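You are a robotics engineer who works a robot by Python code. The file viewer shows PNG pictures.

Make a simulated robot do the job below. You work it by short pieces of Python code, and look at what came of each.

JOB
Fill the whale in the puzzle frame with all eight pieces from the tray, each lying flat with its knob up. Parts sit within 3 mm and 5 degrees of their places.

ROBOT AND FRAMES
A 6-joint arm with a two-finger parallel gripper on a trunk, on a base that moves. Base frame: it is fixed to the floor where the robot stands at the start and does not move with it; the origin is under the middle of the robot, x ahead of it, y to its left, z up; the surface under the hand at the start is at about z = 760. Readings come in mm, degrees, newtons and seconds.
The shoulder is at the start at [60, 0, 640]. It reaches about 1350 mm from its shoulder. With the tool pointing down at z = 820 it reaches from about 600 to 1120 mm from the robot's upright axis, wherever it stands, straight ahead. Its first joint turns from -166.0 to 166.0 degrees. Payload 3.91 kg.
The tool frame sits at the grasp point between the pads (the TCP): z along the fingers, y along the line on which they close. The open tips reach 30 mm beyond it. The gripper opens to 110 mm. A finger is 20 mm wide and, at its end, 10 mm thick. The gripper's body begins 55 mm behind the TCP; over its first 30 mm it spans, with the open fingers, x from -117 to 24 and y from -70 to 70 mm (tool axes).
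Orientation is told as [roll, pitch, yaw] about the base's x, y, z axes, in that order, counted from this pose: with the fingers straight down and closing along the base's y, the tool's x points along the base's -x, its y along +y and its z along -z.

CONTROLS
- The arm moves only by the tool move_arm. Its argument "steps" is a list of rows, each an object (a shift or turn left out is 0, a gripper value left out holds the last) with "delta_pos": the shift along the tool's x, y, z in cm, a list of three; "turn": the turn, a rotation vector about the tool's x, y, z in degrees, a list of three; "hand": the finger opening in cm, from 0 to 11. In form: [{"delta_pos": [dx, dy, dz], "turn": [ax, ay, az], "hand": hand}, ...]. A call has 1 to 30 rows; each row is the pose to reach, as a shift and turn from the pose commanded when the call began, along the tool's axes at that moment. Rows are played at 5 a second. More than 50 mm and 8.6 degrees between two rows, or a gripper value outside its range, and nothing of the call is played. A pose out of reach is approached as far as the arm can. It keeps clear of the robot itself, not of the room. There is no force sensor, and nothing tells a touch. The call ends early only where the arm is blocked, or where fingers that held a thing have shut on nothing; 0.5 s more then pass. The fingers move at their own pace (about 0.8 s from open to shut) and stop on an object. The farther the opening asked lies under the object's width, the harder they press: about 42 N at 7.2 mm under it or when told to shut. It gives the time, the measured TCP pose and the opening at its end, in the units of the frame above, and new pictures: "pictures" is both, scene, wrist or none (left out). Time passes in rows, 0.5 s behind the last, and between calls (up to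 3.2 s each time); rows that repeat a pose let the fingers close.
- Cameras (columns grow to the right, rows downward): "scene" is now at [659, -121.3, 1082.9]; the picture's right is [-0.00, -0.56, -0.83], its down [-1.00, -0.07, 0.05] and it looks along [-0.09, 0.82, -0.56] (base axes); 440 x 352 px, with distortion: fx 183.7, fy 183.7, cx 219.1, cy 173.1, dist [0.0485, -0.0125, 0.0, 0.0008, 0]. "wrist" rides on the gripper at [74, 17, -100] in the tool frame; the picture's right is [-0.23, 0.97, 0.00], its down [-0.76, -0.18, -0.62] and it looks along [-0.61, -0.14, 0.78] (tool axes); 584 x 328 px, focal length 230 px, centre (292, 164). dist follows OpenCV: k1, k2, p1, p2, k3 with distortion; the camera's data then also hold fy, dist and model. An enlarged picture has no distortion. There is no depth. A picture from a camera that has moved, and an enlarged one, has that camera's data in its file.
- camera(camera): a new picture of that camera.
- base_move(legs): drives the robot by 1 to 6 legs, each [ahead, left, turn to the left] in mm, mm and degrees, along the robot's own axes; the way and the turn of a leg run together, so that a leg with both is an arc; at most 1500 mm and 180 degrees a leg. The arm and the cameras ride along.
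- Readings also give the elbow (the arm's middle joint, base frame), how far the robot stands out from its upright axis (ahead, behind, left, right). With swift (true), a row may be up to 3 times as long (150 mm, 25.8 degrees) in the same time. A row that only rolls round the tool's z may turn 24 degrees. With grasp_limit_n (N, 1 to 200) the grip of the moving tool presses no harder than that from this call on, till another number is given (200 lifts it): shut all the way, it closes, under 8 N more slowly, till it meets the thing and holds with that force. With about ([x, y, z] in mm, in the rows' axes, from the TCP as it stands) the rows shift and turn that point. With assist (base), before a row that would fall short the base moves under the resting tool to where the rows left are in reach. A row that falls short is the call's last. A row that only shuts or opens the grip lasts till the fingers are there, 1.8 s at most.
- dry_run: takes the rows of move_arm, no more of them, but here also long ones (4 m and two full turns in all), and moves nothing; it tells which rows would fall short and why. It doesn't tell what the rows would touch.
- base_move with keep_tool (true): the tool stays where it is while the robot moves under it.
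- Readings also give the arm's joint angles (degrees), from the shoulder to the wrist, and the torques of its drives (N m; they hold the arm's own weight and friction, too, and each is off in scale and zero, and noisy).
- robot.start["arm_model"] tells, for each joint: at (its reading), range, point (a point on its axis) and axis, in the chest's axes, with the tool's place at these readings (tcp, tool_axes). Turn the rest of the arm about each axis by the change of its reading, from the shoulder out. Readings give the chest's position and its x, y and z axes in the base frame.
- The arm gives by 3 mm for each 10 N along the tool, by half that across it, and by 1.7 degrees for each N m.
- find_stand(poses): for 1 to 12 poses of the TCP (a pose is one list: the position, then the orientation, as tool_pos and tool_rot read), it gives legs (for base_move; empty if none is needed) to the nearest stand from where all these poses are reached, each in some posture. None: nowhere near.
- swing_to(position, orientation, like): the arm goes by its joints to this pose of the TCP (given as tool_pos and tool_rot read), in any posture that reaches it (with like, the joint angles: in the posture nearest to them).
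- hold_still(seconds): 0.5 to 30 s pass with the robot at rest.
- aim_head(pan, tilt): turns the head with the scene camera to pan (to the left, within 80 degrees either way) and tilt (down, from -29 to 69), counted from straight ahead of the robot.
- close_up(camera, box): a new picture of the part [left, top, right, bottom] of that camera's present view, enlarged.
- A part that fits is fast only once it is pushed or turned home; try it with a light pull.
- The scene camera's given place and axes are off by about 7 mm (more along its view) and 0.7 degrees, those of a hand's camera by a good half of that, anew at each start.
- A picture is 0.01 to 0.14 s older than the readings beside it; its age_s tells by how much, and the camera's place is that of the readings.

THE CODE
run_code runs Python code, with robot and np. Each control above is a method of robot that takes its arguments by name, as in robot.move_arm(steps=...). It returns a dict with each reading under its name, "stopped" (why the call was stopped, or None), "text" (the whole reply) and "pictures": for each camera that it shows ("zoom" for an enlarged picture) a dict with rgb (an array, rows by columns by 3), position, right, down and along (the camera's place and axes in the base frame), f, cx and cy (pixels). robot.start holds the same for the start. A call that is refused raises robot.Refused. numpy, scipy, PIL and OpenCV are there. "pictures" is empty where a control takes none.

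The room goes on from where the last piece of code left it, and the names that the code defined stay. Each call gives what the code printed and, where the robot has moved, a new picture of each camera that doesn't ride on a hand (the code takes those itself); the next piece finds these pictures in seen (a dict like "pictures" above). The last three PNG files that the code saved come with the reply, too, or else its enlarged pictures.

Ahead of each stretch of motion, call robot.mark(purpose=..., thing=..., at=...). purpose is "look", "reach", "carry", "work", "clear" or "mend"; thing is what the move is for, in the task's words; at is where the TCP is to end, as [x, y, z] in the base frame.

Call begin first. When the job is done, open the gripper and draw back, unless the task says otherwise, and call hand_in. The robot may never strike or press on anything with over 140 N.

Request:
begin()

```text
The code runs in /workdir/runs/start0.
time: 0.0
tool_pos: [559.0, -204.9, 1008.5]
tool_rot: [0.0, 0.1, 0.0]
grip_width: 110.2
joint angles: [22.3, -5.8, 0.0, 102.5, 0.0, 83.2, -22.3]
joint torques: [0.25, -19.33, 0.31, -19.9, 0.22, -0.16, -0.01]
elbow: [46.4, 6.2, 1237.3]
robot x, y, heading: [0.6, -1.0, -0.2]
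stands out: [681.0, 305.0, 305.0, 305.0]
chest position: [62.4, 0.1, 639.5]
chest axes: [[1.0, 0.0, -0.0024], [0.0, 1.0, 0.0006], [0.0024, -0.0006, 1.0]]
head pan, tilt: [55.8, 5.1]
at 0 s; pictures: scene
```

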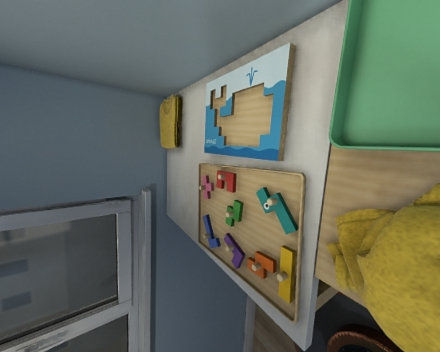

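```python
from PIL import Image
import json
s=robot.start
for k,v in s.items():
    if k!='pictures': print(k, v)
for k,v in s['pictures'].items():
    print(k,{a:b for a,b in v.items() if a!='rgb'})
w=robot.camera(camera='wrist')
print({a:b for a,b in w['pictures']['wrist'].items() if a!='rgb'})
Image.fromarray(w['pictures']['wrist']['rgb']).save('w0.png')
z1=robot.close_up(camera='scene',box=[185,35,315,170])
z2=robot.close_up(camera='scene',box=[180,155,320,330])
for n,z in (('z1',z1),('z2',z2)):
    p=z['pictures']['zoom']
    print(p['rgb'].shape,{a:b for a,b in p.items() if a!='rgb'})
    Image.fromarray(p['rgb']).save(n+'.png')
```

```text
stopped None
text time: 0.0
tool_pos: [559.0, -204.9, 1008.5]
tool_rot: [0.0, 0.1, 0.0]
grip_width: 110.2
joint angles: [22.3, -5.8, 0.0, 102.5, 0.0, 83.2, -22.3]
joint torques: [0.25, -19.33, 0.31, -19.9, 0.22, -0.16, -0.01]
elbow: [46.4, 6.2, 1237.3]
robot x, y, heading: [0.6, -1.0, -0.2]
stands out: [681.0, 305.0, 305.0, 305.0]
chest position: [62.4, 0.1, 639.5]
chest axes: [[1.0, 0.0, -0.0024], [0.0, 1.0, 0.0006], [0.0024, -0.0006, 1.0]]
head pan, tilt: [55.8, 5.1]
time 0.0
tool_pos [559.0, -204.9, 1008.5]
tool_rot [0.0, 0.1, 0.0]
grip_width 110.2
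joint angles [22.3, -5.8, 0.0, 102.5, 0.0, 83.2, -22.3]
joint torques [0.25, -19.33, 0.31, -19.9, 0.22, -0.16, -0.01]
elbow [46.4, 6.2, 1237.3]
robot x, y, heading [0.6, -1.0, -0.2]
stands out [681.0, 305.0, 305.0, 305.0]
chest position [62.4, 0.1, 639.5]
chest axes [[1.0, 0.0, -0.0024], [0.0, 1.0, 0.0006], [0.0024, -0.0006, 1.0]]
head pan, tilt [55.8, 5.1]
arm_model {'at': [22.33, -5.78, 0.0, 102.51, 0.03, 83.2, -22.33], 'range': [[-164.0, 164.0], [-84.0, 118.0], [0.0, 0.0], [2.0, 147.0], [-164.0, 164.0], [-115.0, 115.0], [-172.0, 172.0]], 'point': [[-1.2, 0.3, -149.3], [-1.6, 0.4, 0.7], [-18.6, 7.3, 177.6], [-15.7, 6.0, 595.1], [150.1, -62.2, 620.9], [492.1, -202.6, 578.2], [492.3, -202.6, 508.2]], 'axis': [[0.0024, -0.0006, -1.0], [0.3799, 0.925, 0.0004], [0.0, 0.0, 0.0], [0.3799, 0.925, 0.0004], [0.9189, -0.3774, -0.1147], [0.38, 0.925, 0.0008], [0.0038, -0.0007, -1.0]], 'slides': [False, False, False, False, False, False, False], 'tcp': [492.8, -202.7, 373.2], 'tool_axes': [[-1.0, 0.0, -0.0038], [0.0, 1.0, -0.0007], [0.0038, -0.0007, -1.0]]}
scene {'position': array([ 659. , -121.3, 1082.9]), 'right': array([-0.0009, -0.5619, -0.8272]), 'down': array([-0.9961, -0.0729,  0.0506]), 'along': array([-0.0887,  0.824 , -0.5596]), 'f': 183.7, 'cx': 219.1, 'cy': 173.1, 'fy': 183.7, 'dist': array([ 0.0485, -0.0125,  0.    ,  0.0008,  0.    ]), 'model': 'radial', 'age_s': 0.041}
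wrist {'position': array([ 484.8, -187.5, 1107.7]), 'right': array([ 2.267e-01,  9.740e-01, -3.000e-04]), 'down': array([ 0.7622, -0.1772,  0.6226]), 'along': array([ 0.6064, -0.1413, -0.7825]), 'f': 230.4, 'cx': 292.0, 'cy': 164.0, 'age_s': 0.048}
{'position': array([ 484.8, -187.5, 1107.7]), 'right': array([ 2.267e-01,  9.740e-01, -3.000e-04]), 'down': array([ 0.7622, -0.1772,  0.6226]), 'along': array([ 0.6064, -0.1413, -0.7825]), 'f': 230.4, 'cx': 292.0, 'cy': 164.0, 'age_s': 0.048}
(351, 440, 3) {'position': array([ 659. , -121.3, 1082.9]), 'right': array([-0.0009, -0.5619, -0.8272]), 'down': array([-0.9961, -0.0729,  0.0506]), 'along': array([-0.0887,  0.824 , -0.5596]), 'f': 488.7, 'cx': 139.4, 'cy': 358.8, 'age_s': 0.041}
(351, 440, 3) {'position': array([ 659. , -121.3, 1082.9]), 'right': array([-0.0009, -0.5619, -0.8272]), 'down': array([-0.9961, -0.0729,  0.0506]), 'along': array([-0.0887,  0.824 , -0.5596]), 'f': 377.6, 'cx': 157.8, 'cy': 37.1, 'age_s': 0.041}
at 0 s; pictures: w0.png, z1.png, z2.png
```

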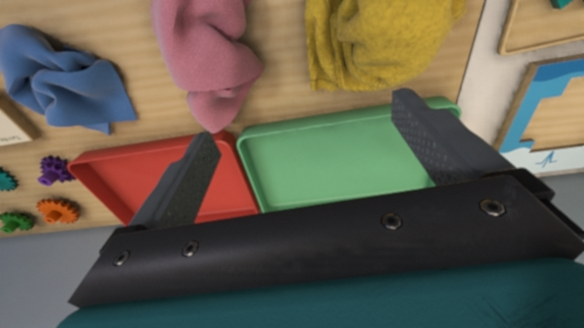

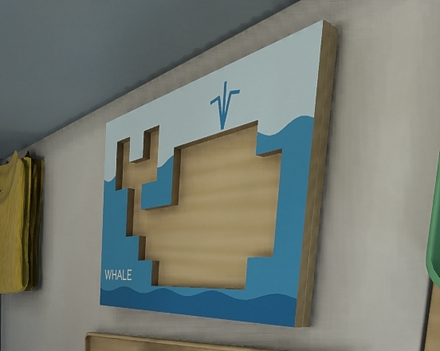

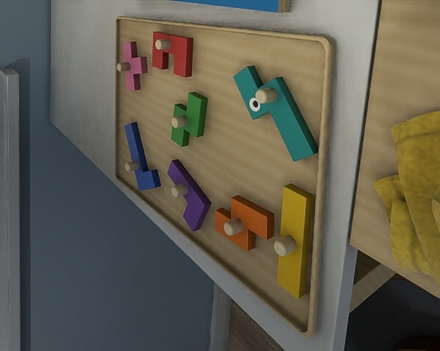

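```python
import cv2
def proj(p,P):
    P=np.asarray(P,float); d=P-p['position']
    x=d@p['right']; y=d@p['down']; z=d@p['along']
    x=x/z;y=y/z
    if 'dist' in p and p.get('dist') is not None:
        k1,k2,p1,p2,k3=p['dist']; r2=x*x+y*y
        rad=1+k1*r2+k2*r2**2+k3*r2**3
        x,y=x*rad+2*p1*x*y+p2*(r2+2*x*x), y*rad+p1*(r2+2*y*y)+2*p2*x*y
    return np.stack([p['f']*x+p['cx'],p.get('fy',p['f'])*y+p['cy']],-1)
def ray(p,uv):
    uv=np.asarray(uv,float)
    x=(uv[...,0]-p['cx'])/p['f']; y=(uv[...,1]-p['cy'])/p['f']
    return x[...,None]*p['right']+y[...,None]*p['down']+p['along']
def back(p,uv,z):
    r=ray(p,uv); t=(z-p['position'][2])/r[...,2]
    return p['position']+t[...,None]*r
def ortho(ps,x0,x1,y0,y1,z,s=3):
    # picture: up=+x, left=+y
    xs=x1-(np.arange(int((x1-x0)*s))+.5)/s; ys=y1-(np.arange(int((y1-y0)*s))+.5)/s
    X,Y=np.meshgrid(xs,ys,indexing='ij'); P=np.stack([X,Y,np.full_like(X,z)],-1)
    acc=np.zeros(X.shape+(3,)); W=np.zeros(X.shape)
    for p in ps:
        uv=proj(p,P).astype(np.float32); h,w=p['rgb'].shape[:2]
        im=cv2.remap(p['rgb'],uv[...,0]-.5,uv[...,1]-.5,cv2.INTER_CUBIC).astype(float)
        wt=np.clip(np.minimum(np.minimum(uv[...,0]-2,w-2-uv[...,0]),np.minimum(uv[...,1]-2,h-2-uv[...,1])),0,30)*(((P-p['position'])@p['along'])>0)
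        acc+=im*wt[...,None];W+=wt
    return np.clip(acc/np.maximum(W,1e-6)[...,None],0,255).astype(np.uint8)
tiles=[]
for top in range(35,320,45):
    for left in (190,245):
        tiles.append(robot.close_up(camera='scene',box=[left,top,left+70,min(top+56,352)])['pictures']['zoom'])
print([ (t['f'],t['rgb'].shape) for t in tiles])
p=z1['pictures']['zoom']
print(back(p,[[323,20],[107,122],[100,305],[295,326]],775))
p=z2['pictures']['zoom']
print(back(p,[[117,17],[330,37],[312,335],[116,180]],770))
Image.fromarray(ortho(tiles,330,900,0,450,775,2)).save('o.png')
```

```text
[(1167.4, (351, 440, 3)), (1176.8, (351, 440, 3)), (1159.5, (351, 440, 3)), (1164.6, (351, 440, 3)), (1154.7, (351, 440, 3)), (1154.7, (351, 440, 3)), (1154.7, (351, 440, 3)), (1156.3, (351, 440, 3)), (1159.5, (351, 440, 3)), (1164.6, (351, 440, 3)), (1167.4, (351, 440, 3)), (1178.2, (351, 440, 3)), (1180.9, (351, 440, 3)), (1186.4, (351, 440, 3))]
[[863.54991864 104.30343137 775.        ]
 [888.21675986 400.27257692 775.        ]
 [671.99051031 420.60545199 775.        ]
 [650.75399074 120.87968017 775.        ]]
[[635.45913318 466.63197448 770.        ]
 [629.32591384  68.33126107 770.        ]
 [339.73674105  74.663159   770.        ]
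 [334.46818367 477.21152219 770.        ]]
at 0 s; pictures: o.png
```

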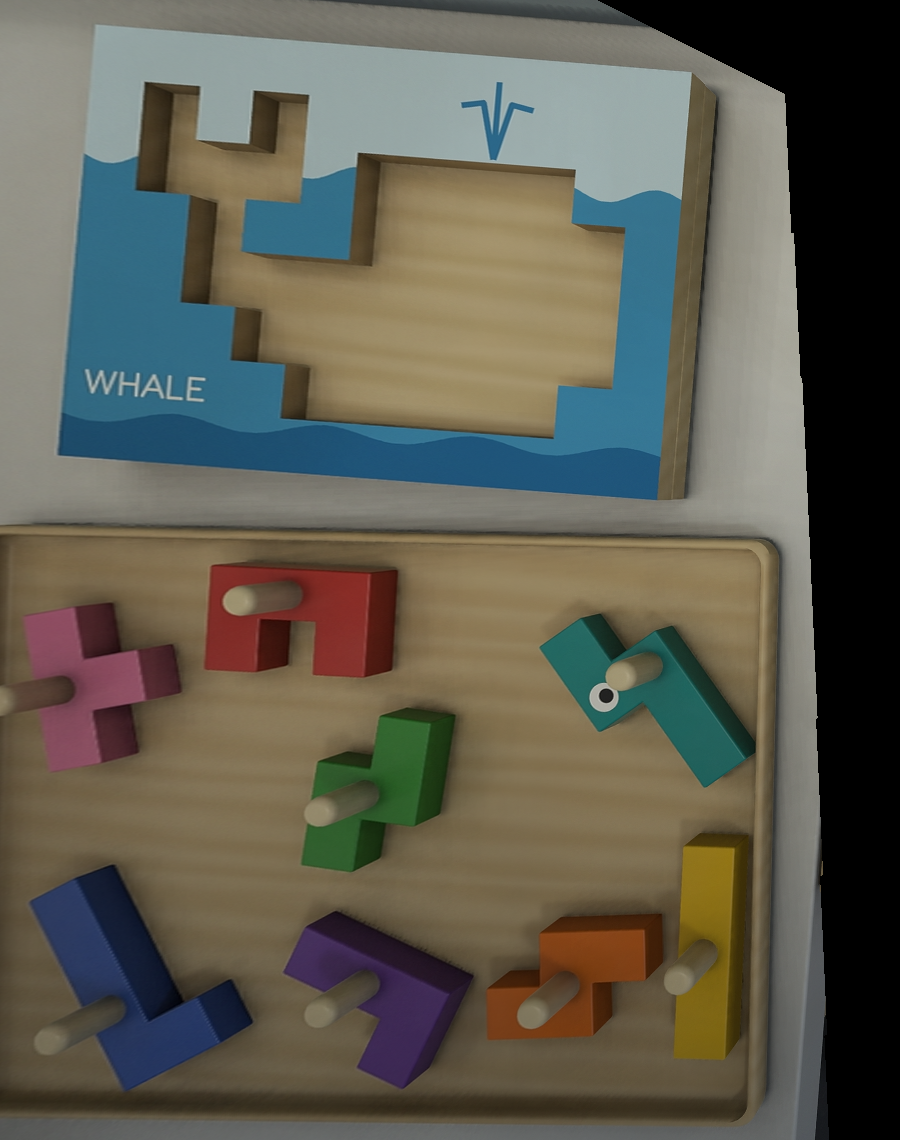

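```python
Image.fromarray(ortho(tiles,330,650,50,490,775,3)).save('o.png')
z=robot.close_up(camera='scene',box=[195,165,245,205])['pictures']['zoom']
Image.fromarray(z['rgb']).resize((880,702),Image.BICUBIC).save('z1.png')
print(robot.find_stand(poses=[[425,100,800,0,0,0],[390,390,800,0,0,0],[850,370,800,0,0,0],[750,150,800,0,0,0]]))
```

```text
{'stopped': None, 'text': 'legs: []', 'legs': [], 'pictures': {}}
at 0 s; pictures: scene, o.png, z1.png
```

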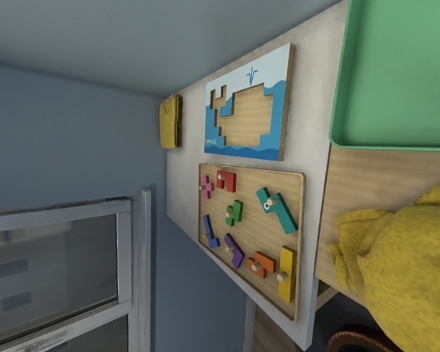

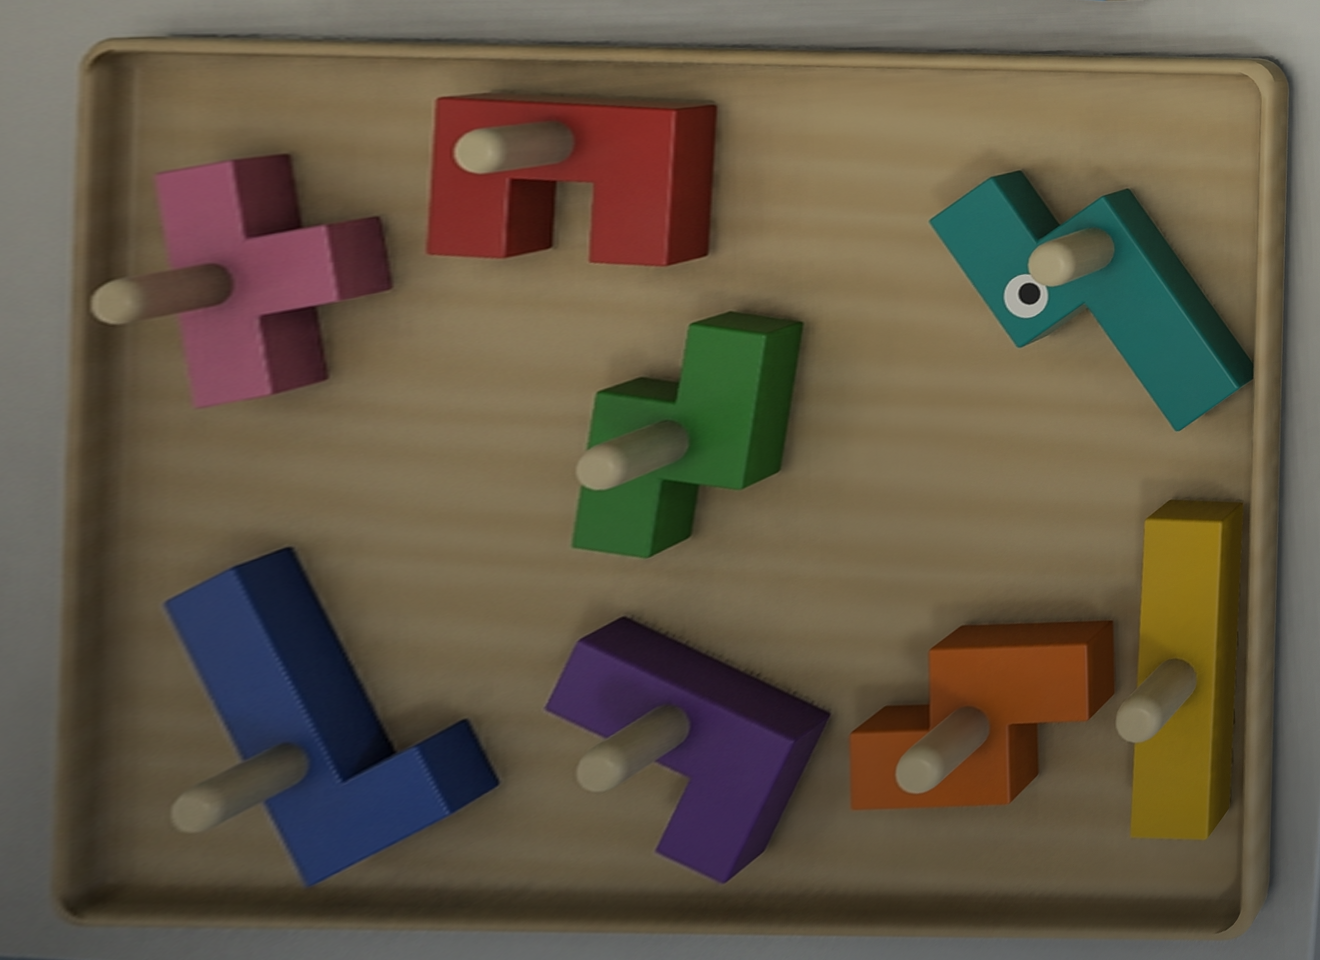

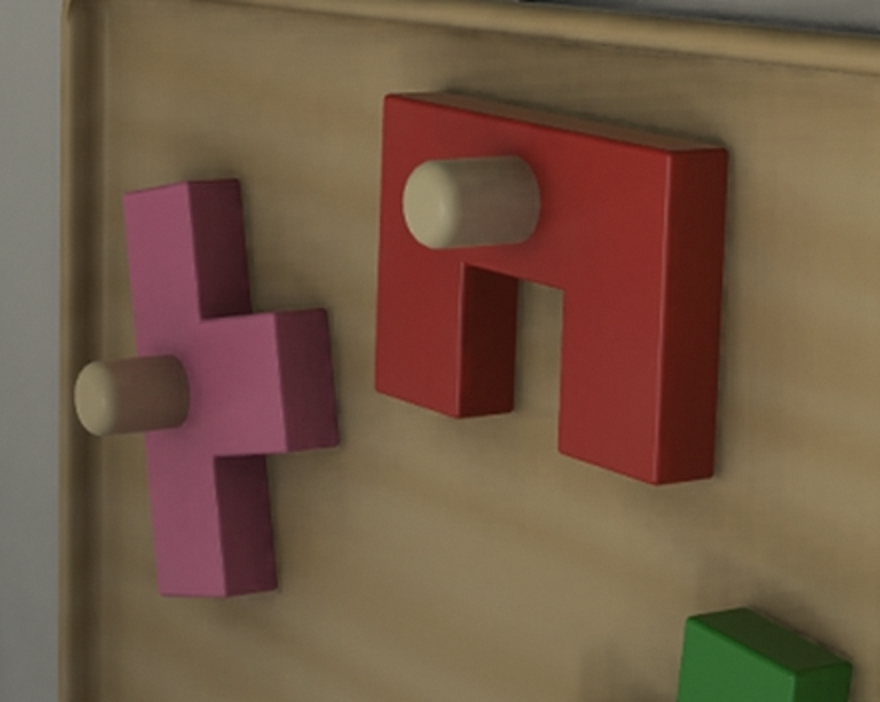

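```python
whale=["X.X......","XXX.XXXX.",".X..XXXXX",".XXXXXXXX","..XXXXXXX","...XXXXX."]
cells={(c,r) for r,l in enumerate(whale) for c,ch in enumerate(l) if ch=='X'}
PC={'pink':[(0,0),(0,1),(0,2),(1,1)],'red':[(0,0),(1,0),(2,0),(0,1),(2,1)],'green':[(1,0),(1,1),(0,1),(0,2)],
'teal':[(0,0),(0,1),(1,1),(1,2),(1,3)],'blue':[(0,0),(0,1),(0,2),(0,3),(1,3)],'violet':[(0,0),(1,0),(2,0),(2,1)],
'orange':[(1,0),(2,0),(0,1),(1,1)],'yellow':[(0,0),(0,1),(0,2),(0,3)]}
def rotc(c,k):
    x,y=c
    for _ in range(k): x,y=y,-x   # CCW seen from above (row down)
    return x,y
pl={}
for n,cs in PC.items():
    pl[n]=[];seen_=set()
    for k in range(4):
        rc=[rotc(c,k) for c in cs]
        for dx in range(-4,13):
            for dy in range(-4,10):
                t=[(x+dx,y+dy) for x,y in rc]
                if set(t)<=cells and frozenset(t) not in seen_:
                    seen_.add(frozenset(t)); pl[n].append((frozenset(t),k,dx,dy,t))
sols=[]
def go(free,left,cur):
    if not free: sols.append(dict(cur)); return
    c=min(free)
    for n in left:
        for q in pl[n]:
            if c in q[0] and q[0]<=free:
                cur[n]=q; go(free-q[0],left-{n},cur); del cur[n]
go(frozenset(cells),set(PC),{})
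print(len(sols))
for so in sols:
    g=[['.']*9 for _ in range(6)]
    for n,q in so.items():
        for c,r in q[0]: g[r][c]=n[0]
    c,r=so['teal'][4][1]; g[r][c]='@'
    print('\n'.join(''.join(l) for l in g),{n:q[1:4] for n,q in so.items()});print()
from scipy.spatial.transform import Rotation as Ro
R0=np.diag([-1.,1,-1])
def Rof(rpy): return Ro.from_euler('xyz',rpy,degrees=True).as_matrix()@R0
cmdP=np.array(s['tool_pos']);cmdR=Rof(s['tool_rot'])
def row(P,R,P0=None,Rr=None,hand=None):
    P0=cmdP if P0 is None else P0; Rr=cmdR if Rr is None else Rr
    d={'delta_pos':[float(v) for v in Rr.T@(np.array(P)-P0)/10],'turn':[float(v) for v in Ro.from_matrix(Rr.T@R).as_rotvec(degrees=True)]}
    if hand is not None: d['hand']=float(hand)
    return d
for P in ([425,100,810],[405,170,810],[395,395,810],[600,305,810],[570,125,810],[850,350,810],[425,100,880]):
    print(P,robot.dry_run(steps=[row(P,Rof([0,0,0]))])['text'])
```

```text
1
r.r......
rrr.bbyt.
.o..gby@t
.ooggbyvt
..ogpbyvt
...pppvv. {'red': (2, 2, 1), 'orange': (1, 1, 4), 'green': (0, 3, 2), 'pink': (1, 3, 5), 'blue': (2, 5, 4), 'yellow': (0, 6, 1), 'violet': (3, 7, 3), 'teal': (0, 7, 1)}

[425, 100, 810] every row is in reach
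[405, 170, 810] every row is in reach
[395, 395, 810] every row is in reach
[600, 305, 810] every row is in reach
[570, 125, 810] every row is in reach
[850, 350, 810] every row is in reach
[425, 100, 880] every row is in reach
at 0 s; pictures: scene
```

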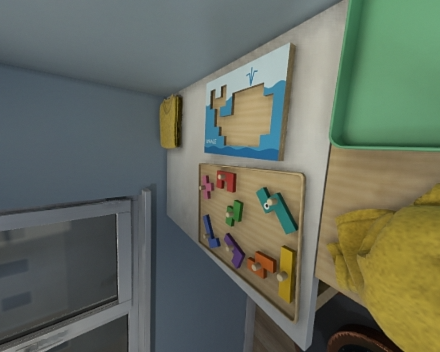

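```python
import time,pickle
def stitch(ts,f):
    # tiles share one centre and axes
    bx=np.array([[(-t['cx'])/t['f'],(-t['cy'])/t['f'],(t['rgb'].shape[1]-t['cx'])/t['f'],(t['rgb'].shape[0]-t['cy'])/t['f']] for t in ts])
    x0,y0=bx[:,:2].min(0);x1,y1=bx[:,2:].max(0)
    W=int((x1-x0)*f);H=int((y1-y0)*f);cx=-x0*f;cy=-y0*f
    acc=np.zeros((H,W,3),np.float32);Wt=np.zeros((H,W),np.float32)
    for t,b in zip(ts,bx):
        u0=max(0,int(b[0]*f+cx));u1=min(W,int(b[2]*f+cx)+1);v0=max(0,int(b[1]*f+cy));v1=min(H,int(b[3]*f+cy)+1)
        U,V=np.meshgrid((np.arange(u0,u1)+.5-cx)/f*t['f']+t['cx'],(np.arange(v0,v1)+.5-cy)/f*t['f']+t['cy'])
        U=U.astype(np.float32);V=V.astype(np.float32);h,w=t['rgb'].shape[:2]
        im=cv2.remap(t['rgb'],U-.5,V-.5,cv2.INTER_CUBIC,borderMode=cv2.BORDER_REPLICATE).astype(np.float32)
        wt=np.clip(np.minimum(U,w-U),0.01,25)*np.clip(np.minimum(V,h-V),0.01,25)
        acc[v0:v1,u0:u1]+=im*wt[...,None];Wt[v0:v1,u0:u1]+=wt
    o={k:np.array(ts[0][k],float) for k in ('position','right','down','along')}
    o.update(rgb=np.clip(acc/np.maximum(Wt,1e-9)[...,None],0,255).astype(np.uint8),f=f,cx=cx,cy=cy,valid=Wt>0)
    return o
def wshot(zoom=4,box=(0,0,584,240)):
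    tw=584/zoom;th=328/zoom
    nx=int(np.ceil((box[2]-box[0]-4)/(tw-4)));ny=int(np.ceil((box[3]-box[1]-4)/(th-4)))
    ts=[]
    for t in np.linspace(box[1],box[3]-th,ny):
        for l in np.linspace(box[0],box[2]-tw,nx):
            ts.append(robot.close_up(camera='wrist',box=[float(l),float(t),float(l+tw),float(t+th)])['pictures']['zoom'])
    return stitch(ts,230.4*zoom)
t0=time.time()
V={}
V['s0']=stitch(tiles,1160.)
V['w0']=wshot()
V['w0'].update(tp=np.array(s['tool_pos']),tr=np.array(s['tool_rot']),gw=s['grip_width'])
print(time.time()-t0,V['w0']['rgb'].shape,V['w0']['cx'],V['w0']['cy'])
Image.fromarray(V['w0']['rgb']).save('w0.png')
Image.fromarray(V['s0']['rgb']).save('s0.png')
for P in ([620,-121,1010],[659,-121,1000],[659,-121,950]):
    print(P,robot.dry_run(steps=[row(P,Rof([0,0,0]))])['text'])
```

```text
8.928143739700317 (959, 2335, 3) 1167.873277639145 655.9288271671911
[620, -121, 1010] every row is in reach
[659, -121, 1000] every row is in reach
[659, -121, 950] every row is in reach
at 0 s; pictures: scene, s0.png
```

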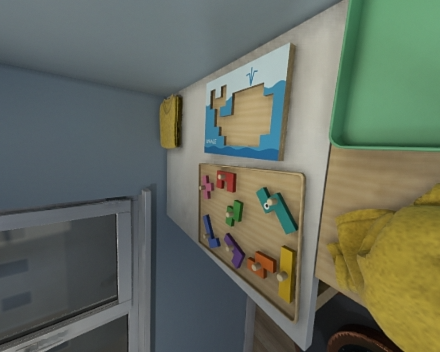

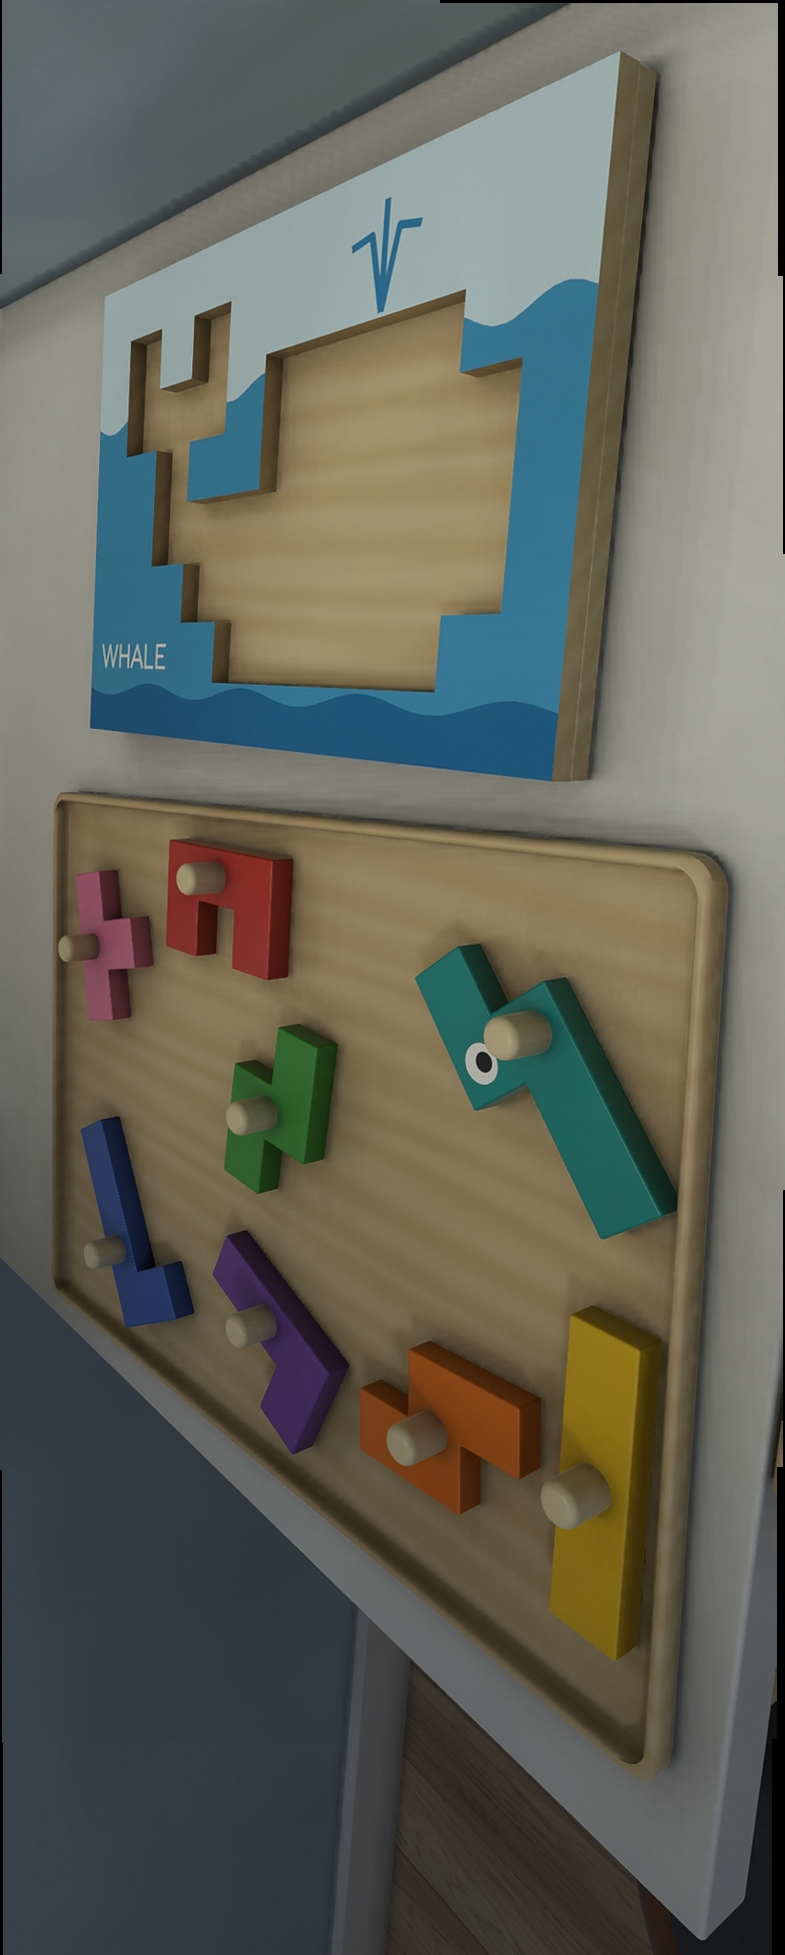

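View /workdir/runs/start0/w0.png

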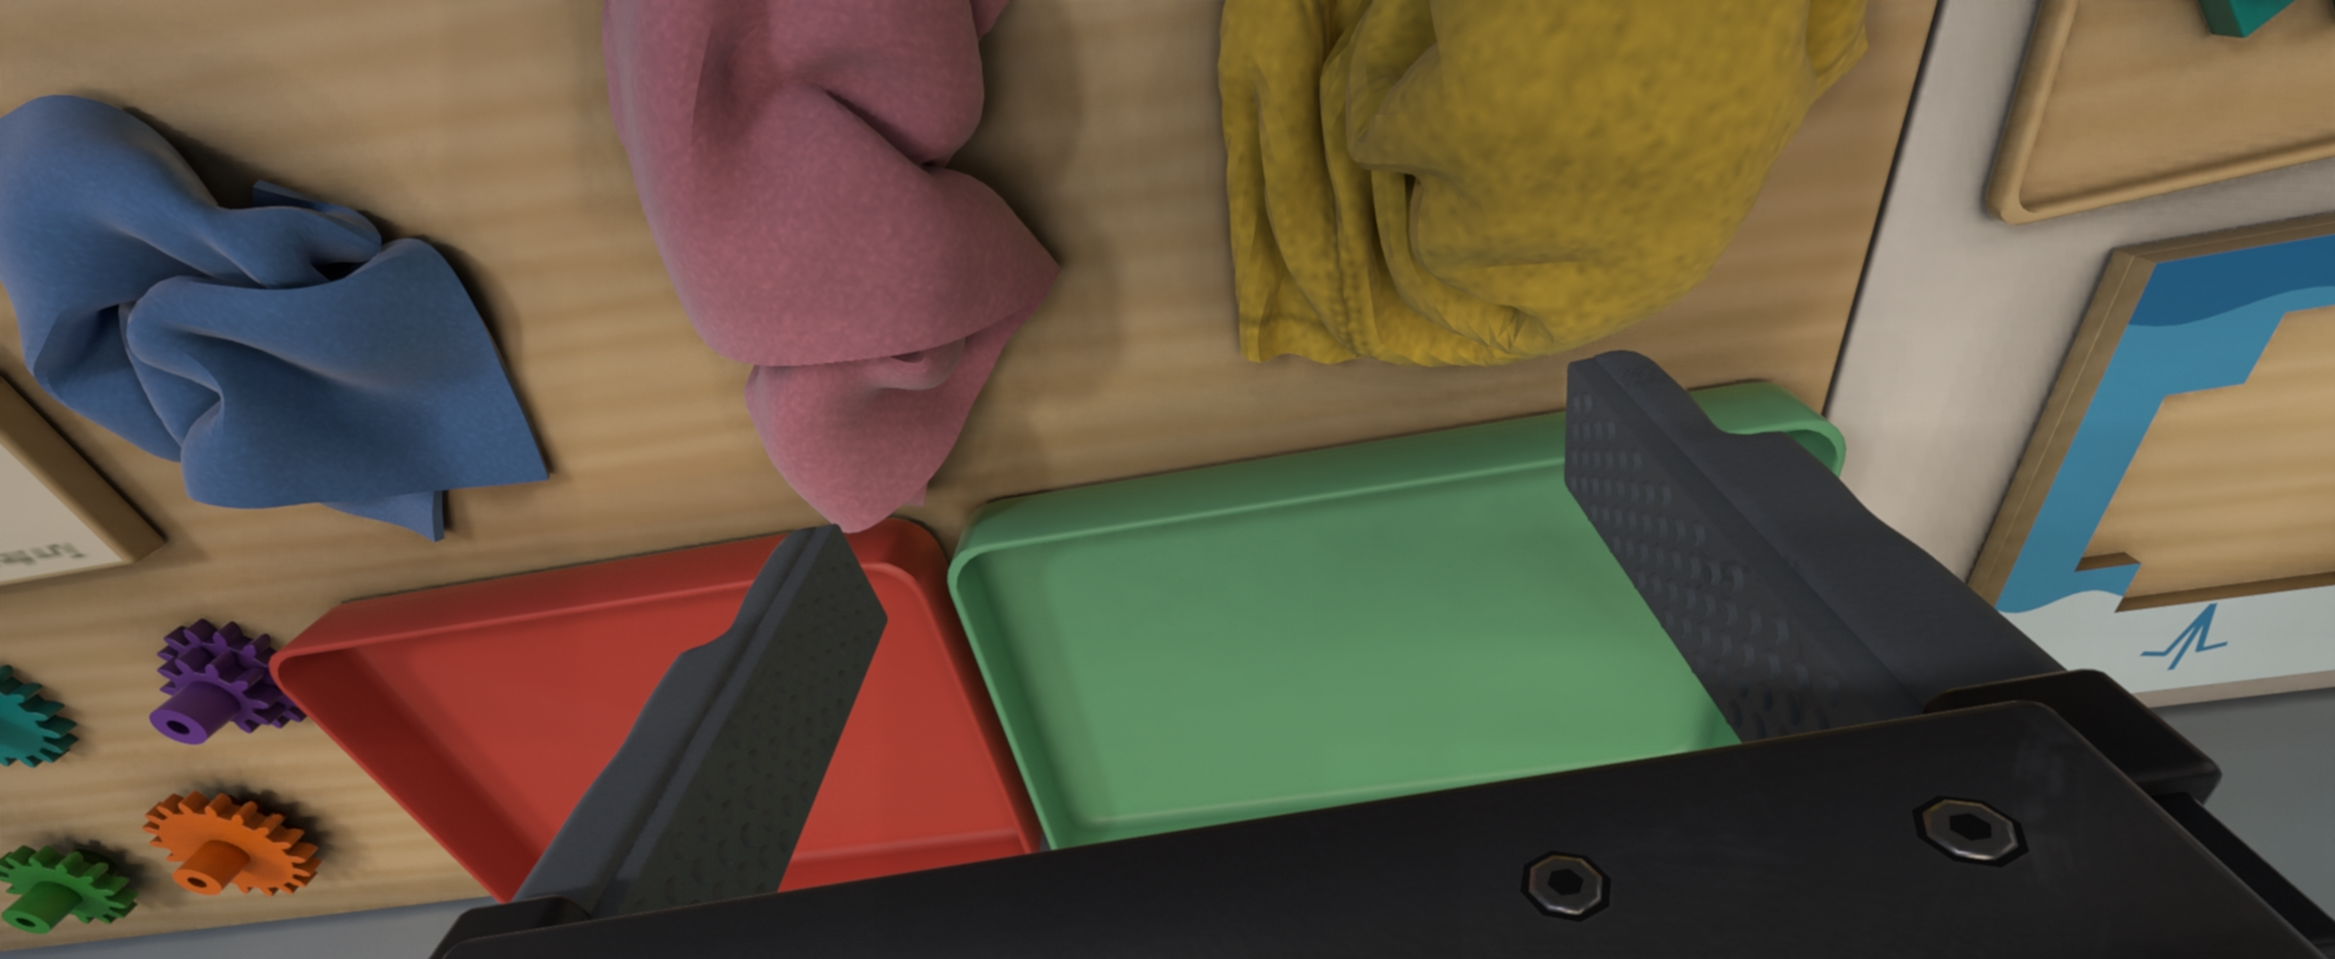

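```python
za=robot.close_up(camera='scene',box=[120,50,240,146])['pictures']['zoom']
Image.fromarray(za['rgb']).resize((880,702),Image.BICUBIC).save('z1.png')
zb=robot.close_up(camera='scene',box=[280,0,400,96])['pictures']['zoom']
Image.fromarray(zb['rgb']).resize((880,702),Image.BICUBIC).save('z2.png')
print(back(V['s0'],[[0,307],[570,3]],757), back(V['s0'],[[0,1260],[703,1940]],757))
```

```text
[[935.2465212  561.49513795 757.        ]
 [899.67829856 136.81797929 757.        ]] [[313.92790907 583.07836881 757.        ]
 [282.50913882  65.03837484 757.        ]]
at 0 s; pictures: z1.png, z2.png
```

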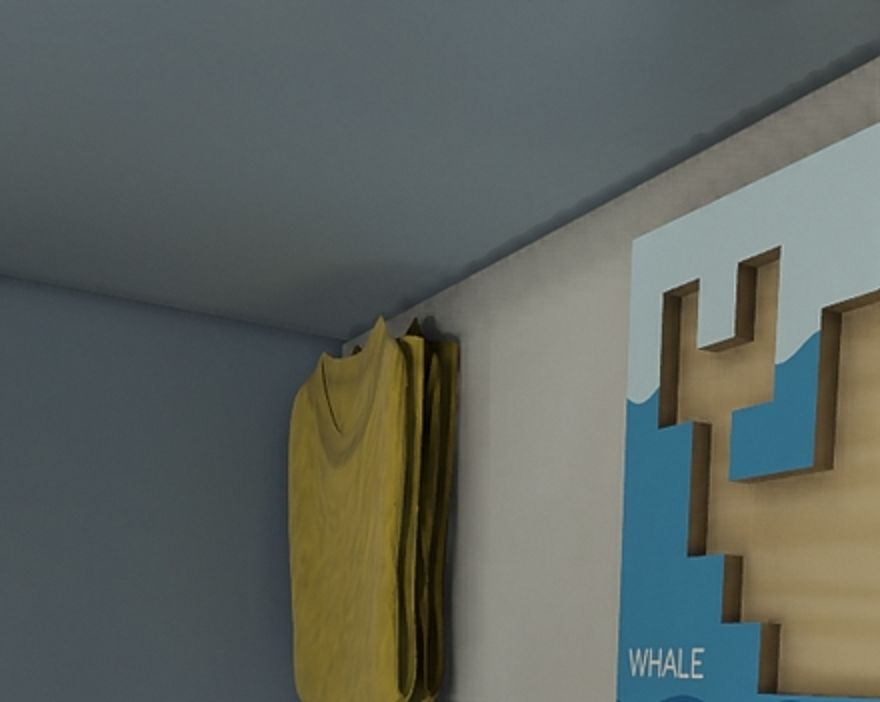

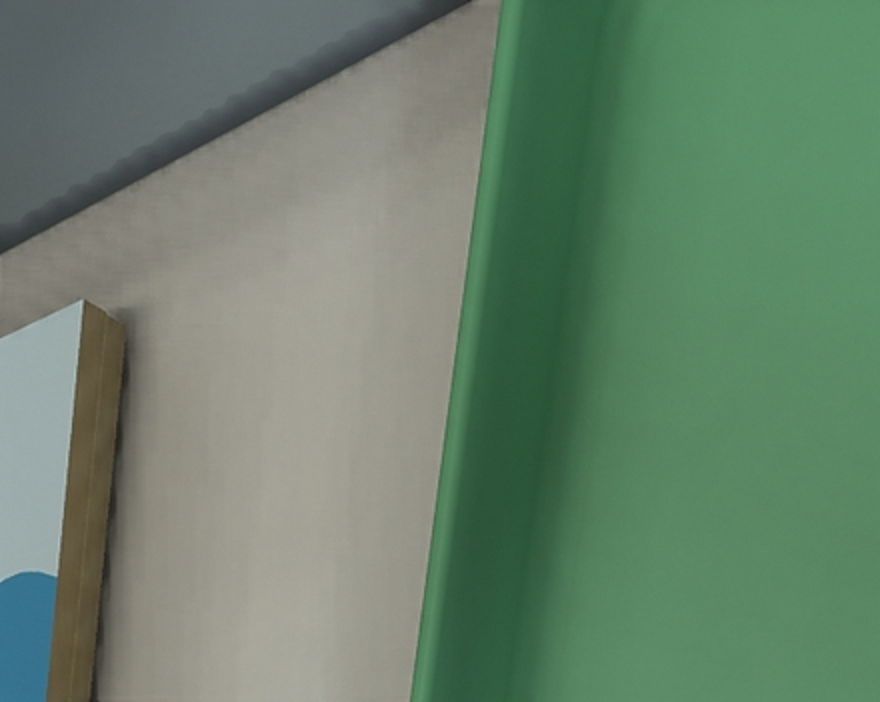

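```python
src=r'''
from scipy.optimize import least_squares
from scipy.ndimage import map_coordinates, gaussian_filter1d
KN={'pink':(0,1),'red':(1,0),'green':(.5,1),'teal':(1,1),'blue':(0,2),'violet':(1,0),'orange':(1,.5),'yellow':(0,1.5),'frame':(4,2.5)}
CS=dict(PC);CS['frame']=sorted(cells)
def loc(n,cr): return np.array([-(cr[1]-KN[n][1]),-(cr[0]-KN[n][0])],float)
def outline(n):
    cs=[tuple(loc(n,c)) for c in CS[n]];S=set(cs);E={}
    for x,y in cs:
        if (x+1,y) not in S:E[(x+.5,y-.5)]=(x+.5,y+.5)
        if (x,y+1) not in S:E[(x+.5,y+.5)]=(x-.5,y+.5)
        if (x-1,y) not in S:E[(x-.5,y+.5)]=(x-.5,y-.5)
        if (x,y-1) not in S:E[(x-.5,y-.5)]=(x+.5,y-.5)
    p=next(iter(E));L=[p]
    while E[L[-1]]!=p:L.append(E[L[-1]])
    L=np.array(L);a=L-np.roll(L,1,0);b=np.roll(L,-1,0)-L
    k=np.abs((a*b).sum(1))<.5
    nn=np.c_[a[:,1],-a[:,0]]+np.c_[b[:,1],-b[:,0]]
    return L[k],nn[k]
OL={n:outline(n) for n in CS}
GN=['c','g','gf','h','df','tf','rk','hk','rho','mx0','mx1','my0','my1']+[n+a for n in PC for a in ('_kx','_ky')]
GI={k:i for i,k in enumerate(GN)}
def gv(): return np.array([G[k] for k in GN])
def B(**kw):
    b=np.zeros((3,len(GN)))
    for k,v in kw.items(): b[:len(v),GI[k]]=v
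    return b
def oR(o): return Ro.from_euler('xyz',o[3:6],degrees=True).as_matrix()
def shp(on): return on.split(':')[0]
def segs(n):
    L,N=OL[n];out=[]
    if n=='frame':
        top=[B(c=l,gf=k) for l,k in zip(L,N)];dz=B(df=[0,0,-1])
        q=[B(mx1=[1],my1=[0,1]),B(mx0=[-1],my1=[0,1]),B(mx0=[-1],my0=[0,-1]),B(mx1=[1],my0=[0,-1])]
        for i in range(4):
            out.append((q[i],q[i-1],1.,'outer'))
        for i in range(len(top)):
            out.append((top[i],top[i-1],1.,'top'));out.append((top[i]+dz,top[i-1]+dz,.5,'bot'))
    else:
        top=[B(c=l,g=-k) for l,k in zip(L,N)];dz=B(h=[0,0,-1])
        for i in range(len(top)):
            out.append((top[i],top[i-1],1.,'top'));out.append((top[i]+dz,top[i-1]+dz,.6,'bot'));out.append((top[i],top[i]+dz,.5,'vert'))
    return out
SG={n:segs(n) for n in CS}
def inpoly(poly,P):
    x=P[...,0];y=P[...,1];r=np.zeros(x.shape,bool)
    for a,b in zip(poly,np.roll(poly,1,0)):
        if abs(a[1]-b[1])>1e-6:
            r^=((a[1]>y)!=(b[1]>y))&(x<(b[0]-a[0])*(y-a[1])/(b[1]-a[1])+a[0])
    return r
def occ(on,P):
    n=shp(on);o=O[on];Q=(P-o[:3])@oR(o);L,N=OL[n];z=Q[...,2]
    if n=='frame':
        return (z<-.05)&(z>-30)&(Q[...,0]<G['mx1'])&(Q[...,0]>-G['mx0'])&(Q[...,1]<G['my1'])&(Q[...,1]>-G['my0'])&~inpoly(L*G['c']+N*(G['gf']+.02),Q)
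    r=(z<-.05)&(z>-G['h'])&inpoly(L*G['c']-N*(G['g']+.02),Q)
    return r|((z>0)&(z<G['hk']-1)&(np.hypot(Q[...,0]-G[n+'_kx'],Q[...,1]-G[n+'_ky'])<G['rk']-.1))
def cam(vn,ce=None,ne=None):
    v=V[vn];ce=CE[vn[0]] if ce is None else ce;ne=NE.get(vn,np.zeros(6)) if ne is None else ne
    Rc=np.c_[v['right'],v['down'],v['along']];u,_,w=np.linalg.svd(Rc);Rc=u@w
    p=v['position']+Rc@ce[:3];Rc=Rc@Ro.from_rotvec(ce[3:],degrees=True).as_matrix()
    Rn=Ro.from_rotvec(ne[3:],degrees=True).as_matrix();c0=v.get('tp',v['position'])
    p=c0+Rn@(p-c0)+ne[:3];Rc=Rn@Rc
    return dict(position=p,right=Rc[:,0],down=Rc[:,1],along=Rc[:,2],f=v['f'],cx=v['cx'],cy=v['cy'],rgb=v['rgb'])
def boxhit(o,d,lo,hi):
    d=np.where(np.abs(d)<1e-9,1e-9,d)
    t0=(np.array(lo)-o)/d;t1=(np.array(hi)-o)/d
    a=np.minimum(t0,t1).max(1);b=np.maximum(t0,t1).min(1)
    return (a<b)&(b>0)&(a<1)
def samples(vn,on,step=2.5):
    n=shp(on);o=O[on];R=oR(o);g=gv();p=cam(vn);Bs=[];T=[];W=[];K=[]
    for a,b,w,kind in SG[n]:
        d=(b-a)@g;l=np.linalg.norm(d);st=step*(2 if kind=='outer' else 1)
        for t in np.linspace(2.2/l,1-2.2/l,max(2,int((l-4.4)/st)+1)):
            Bs.append(a+(b-a)*t);T.append(d/l);W.append(w);K.append(kind)
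    if n!='frame':
        kb=B(**{n+'_kx':[1],n+'_ky':[0,1]});cl=R.T@(p['position']-o[:3])-kb@g
        az=np.arctan2(cl[1],cl[0]);dh=np.hypot(*cl[:2]);half=np.arccos(min(1,G['rk']/dh))
        for sg in(-1,1):
            e=np.array([np.cos(az+sg*half),np.sin(az+sg*half),0])
            for t in np.linspace(.15,.75,6): Bs.append(kb+B(rk=e,hk=[0,0,t]));T.append([0,0,1.]);W.append(1);K.append('kside')
        for a in az+np.linspace(-.85,.85,9)*half:
            e=np.array([np.cos(a),np.sin(a),0]);Bs.append(kb+B(rk=e));T.append([-e[1],e[0],0]);W.append(.6);K.append('kbase')
        for a in az+np.pi+np.linspace(-1.1,1.1,9):
            e=np.array([np.cos(a),np.sin(a),0]);v=cl-e*G['rk']-[0,0,G['hk']]
            nn=e*v[2]-np.array([0,0,1.])*(v@e);nn/=np.linalg.norm(nn)
            Bs.append(kb+B(rk=e,hk=[0,0,1],rho=nn-e-[0,0,1]));t=np.cross(nn,v);T.append(t/np.linalg.norm(t));W.append(.6);K.append('ktop')
    Bs=np.array(Bs);T=np.array(T)@R.T;W=np.array(W);K=np.array(K)
    P=(Bs@g)@R.T+o[:3];D=p['position']-P;dist=np.linalg.norm(D,axis=1);D=D/dist[:,None]
    uv=proj(p,P);h,w=p['rgb'].shape[:2]
    ok=(uv[:,0]>12)&(uv[:,0]<w-12)&(uv[:,1]>12)&(uv[:,1]<h-12)&(-D@p['along']>0.1)
    i=np.where(ok)[0];PP=P[i,None]+D[i,None]*np.r_[.4,.8,np.arange(1.5,70,1.5)][None,:,None]
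    for o2 in V[vn]['objs']:
        if len(i): ok[i[occ(o2,PP).any(1)]]=False
    v=V[vn]
    if 'gw' in v:
        tp=v.get('tp',v.get('gp'));Rt=Rof(v['tr']);oc=Rt.T@(p['position']-tp);dd=(P-p['position'])@Rt;hw=v['gw']/2
        for lo,hi in (([-12,hw-1.5,-60],[12,hw+13,31.5]),([-12,-hw-13,-60],[12,-hw+1.5,31.5]),([-13,hw,-60],[13,hw+22,12]),([-13,-hw-22,-60],[13,-hw,12]),([-120,-75,-200],[27,75,-52])):
            ok&=~boxhit(oc,dd,lo,hi)
    tt=proj(p,P+T*.5)-uv;ln=np.linalg.norm(tt,axis=1);tt/=ln[:,None];sc=p['f']/((P-p['position'])@p['along'])
    ok&=ln*2>.25*sc
    return dict(B=Bs[ok],uv=uv[ok],t=tt[ok],n=np.c_[-tt[:,1],tt[:,0]][ok],w=W[ok],k=K[ok],sc=sc[ok],v=vn,o=on)
def measure(vn,on,rng=1.5,thr=2.):
    S=samples(vn,on)
    if len(S['uv'])==0: return None
    v=V[vn]
    if 'fl' not in v: v['fl']=cv2.GaussianBlur(v['rgb'].astype(np.float32),(0,0),.8)
    rp=np.maximum(rng*S['sc'],2.);m=int(rp.max())+5;ss=np.arange(-m,m+.01,.5)
    pts=S['uv'][:,None,None]+ss[None,:,None,None]*S['n'][:,None,None]+np.linspace(-.9,.9,7)[None,None,:,None]*(S['t']*S['sc'][:,None])[:,None,None]
    q=(pts-.5).astype(np.float32).reshape(len(pts),-1,2)
    pr=cv2.remap(v['fl'],q[...,0],q[...,1],cv2.INTER_LINEAR,borderMode=cv2.BORDER_REPLICATE).reshape(len(pts),len(ss),7,3).mean(2)
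    gr=np.linalg.norm(gaussian_filter1d(pr,1.6,axis=1,order=1),axis=2)*2
    g2=gr*(np.abs(ss)[None]<=rp[:,None])*(1-.3*(ss[None]/rp[:,None])**2);j=g2.argmax(1).clip(2,len(ss)-3);r=np.arange(len(j))
    for _ in range(2): j=(j+(gr[r,j+1]>gr[r,j])-1*((gr[r,j-1]>gr[r,j])&(gr[r,j+1]<=gr[r,j]))).clip(2,len(ss)-3)
    a,b,c=gr[r,j-1],gr[r,j],gr[r,j+1];ok=(b>=a)&(b>=c)&(b>thr)
    off=ss[j]+.5*.5*(a-c)/np.minimum(a-2*b+c,-1e-6)
    S['obs']=S['uv']+off[:,None]*S['n'];S['gr']=b
    return {k:(x[ok] if isinstance(x,np.ndarray) else x) for k,x in S.items()}
def resid(S,p=None):
    p=p or cam(S['v']);o=O[S['o']];P=(S['B']@gv())@oR(o).T+o[:3]
    return ((proj(p,P)-S['obs'])*S['n']).sum(1)
def solve(M,free,extra=None,verbose=False):
    # free: list of (list of (container,key), prior mean or None, sigma)
    x0=np.array([f[0][0][0][f[0][0][1]] for f in free],float)
    mu=np.array([x if f[1] is None else f[1] for x,f in zip(x0,free)]);sg=np.array([f[2] for f in free])
    def put(x):
        for xv,f in zip(x,free):
            for c,k in f[0]: c[k]=xv
    nr=sum(len(S['obs']) for S in M);ww=[np.ones(len(S['obs'])) for S in M]
    def sig(S): return np.hypot(1.0,.25*S['sc'])/S['w']
    def fun(x):
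        put(x);cs={vn:cam(vn) for vn in {S['v'] for S in M}}
        return np.concatenate([resid(S,cs[S['v']])/sig(S)*w for S,w in zip(M,ww)]+[(x-mu)/sg]+([extra()] if extra else []))
    x=x0.copy()
    for it in range(6):
        put(x)
        if it: ww=[1/np.sqrt(1+(resid(S)/np.hypot(1.,.15*S['sc'])/(3 if it==1 else 1))**2) for S in M]
        r=fun(x);J=np.array([(fun(x+1e-3*e)-r)/1e-3 for e in np.eye(len(x))]).T
        x=x-np.linalg.lstsq(J,r,rcond=None)[0]
    put(x)
    if verbose:
        for S in M:
            e=resid(S)/S['sc'];print(S['v'],S['o'],len(e),'med|e| mm %.2f'%np.median(np.abs(e)) if len(e) else '',end='; ')
        print()
    return np.sqrt(np.diag(np.linalg.inv(J.T@J)))
def draw(vn,fn,M=None,crop=None,scale=1):
    im=V[vn]['rgb'].copy()
    for on in V[vn]['objs']:
        for u in samples(vn,on)['uv']: cv2.circle(im,(int((u[0]-.5)*16),int((u[1]-.5)*16)),22,(255,255,255),-1,cv2.LINE_AA,4)
    if crop: im=im[crop[1]:crop[3],crop[0]:crop[2]]
    if scale!=1: im=cv2.resize(im,None,fx=scale,fy=scale,interpolation=cv2.INTER_AREA if scale<1 else cv2.INTER_CUBIC)
    Image.fromarray(im).save(fn)
def meas(vn,rng,objs=None): return [m for m in (measure(vn,on,rng) for on in (objs or V[vn]['objs'])) if m is not None and len(m['obs'])]
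'''
open('fit.py','w').write(src);exec(src)
np.set_printoptions(precision=2,suppress=True,linewidth=160)
G={k:0. for k in GN};G.update(c=27.,g=.4,gf=.4,h=12.,df=8.,tf=14.,rk=7.5,hk=18.,mx0=108,mx1=108,my0=149,my1=149,rho=3.)
CE={'s':np.zeros(6),'w':np.zeros(6)};NE={}
def px(u,v): return [650-v/3,490-u/3]
O={'pink':np.array(px(214,283)+[775,0,0,9.5]),'red':np.array(px(554,143)+[775,0,0,-2.8]),'green':np.array(px(670,440)+[775,0,0,-8.5]),
'teal':np.array(px(1093,250)+[775,0,0,35.5]),'blue':np.array(px(287,762)+[775,0,0,27]),'violet':np.array(px(669,725)+[775,0,0,-25.5]),
'orange':np.array(px(970,726)+[775,0,0,1.5]),'yellow':np.array(px(1177,679)+[775,0,0,-2.3]),
'frame':np.array([900-262/2,450-376/2,775,0,0,-4.6])}
V['s0']['objs']=list(O);V['w0']['objs']=['frame','teal']
for rng in (3,2,1):
    M=meas('s0',rng)
    free=[([(G,k)],None,5) for k in GN if k not in('tf',)]+[([(O[n],i)],None,20) for n in O for i in (0,1,5)]+[([(O[n],2) for n in PC],None,20)]+[([(CE['s'],i)],0,.7) for i in (3,4,5)]
    sd=solve(M,free,verbose=True)
print({k:round(v,2) for k,v in G.items()});print(CE)
for n in O: print(n,O[n])
draw('s0','s0.png');draw('w0','w0.png',crop=(1800,0,2335,800))
```

```text
s0 pink 181 med|e| mm 0.11; s0 red 223 med|e| mm 0.12; s0 green 182 med|e| mm 0.10; s0 teal 219 med|e| mm 0.07; s0 blue 211 med|e| mm 0.06; s0 violet 185 med|e| mm 0.06; s0 orange 186 med|e| mm 0.06; s0 yellow 184 med|e| mm 0.06; s0 frame 820 med|e| mm 0.03; 
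s0 pink 153 med|e| mm 0.10; s0 red 197 med|e| mm 0.10; s0 green 173 med|e| mm 0.10; s0 teal 207 med|e| mm 0.07; s0 blue 202 med|e| mm 0.06; s0 violet 177 med|e| mm 0.05; s0 orange 176 med|e| mm 0.05; s0 yellow 174 med|e| mm 0.06; s0 frame 741 med|e| mm 0.02; 
s0 pink 153 med|e| mm 0.10; s0 red 194 med|e| mm 0.10; s0 green 173 med|e| mm 0.10; s0 teal 207 med|e| mm 0.07; s0 blue 204 med|e| mm 0.06; s0 violet 176 med|e| mm 0.05; s0 orange 176 med|e| mm 0.05; s0 yellow 176 med|e| mm 0.06; s0 frame 746 med|e| mm 0.02; 
{'c': np.float64(26.78), 'g': np.float64(0.58), 'gf': np.float64(0.31), 'h': np.float64(11.61), 'df': np.float64(9.28), 'tf': 14.0, 'rk': np.float64(7.27), 'hk': np.float64(18.64), 'rho': np.float64(3.65), 'mx0': np.float64(107.02), 'mx1': np.float64(107.13), 'my0': np.float64(147.27), 'my1': np.float64(147.28), 'pink_kx': np.float64(0.05), 'pink_ky': np.float64(0.83), 'red_kx': np.float64(0.02), 'red_ky': np.float64(0.9), 'green_kx': np.float64(-0.19), 'green_ky': np.float64(0.71), 'teal_kx': np.float64(0.25), 'teal_ky': np.float64(0.34), 'blue_kx': np.float64(0.02), 'blue_ky': np.float64(1.01), 'violet_kx': np.float64(-0.53), 'violet_ky': np.float64(0.38), 'orange_kx': np.float64(-0.27), 'orange_ky': np.float64(0.62), 'yellow_kx': np.float64(-0.32), 'yellow_ky': np.float64(0.45)}
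{'s': array([ 0.  ,  0.  ,  0.  ,  0.2 ,  0.5 , -0.25]), 'w': array([0., 0., 0., 0., 0., 0.])}
pink [557.31 414.98 770.64   0.     0.    10.31]
red [604.3  303.32 770.64   0.     0.    -3.16]
green [504.71 264.67 770.64   0.     0.    -8.55]
teal [568.34 124.3  770.64   0.     0.    35.28]
blue [398.7  388.68 770.64   0.     0.    27.1 ]
violet [410.45 263.92 770.64   0.     0.   -25.51]
orange [409.17 164.67 770.64   0.     0.     1.67]
yellow [424.64  96.09 770.64   0.     0.    -2.35]
frame [769.67 256.1  775.     0.     0.    -4.31]
at 0 s; pictures: s0.png, w0.png
```

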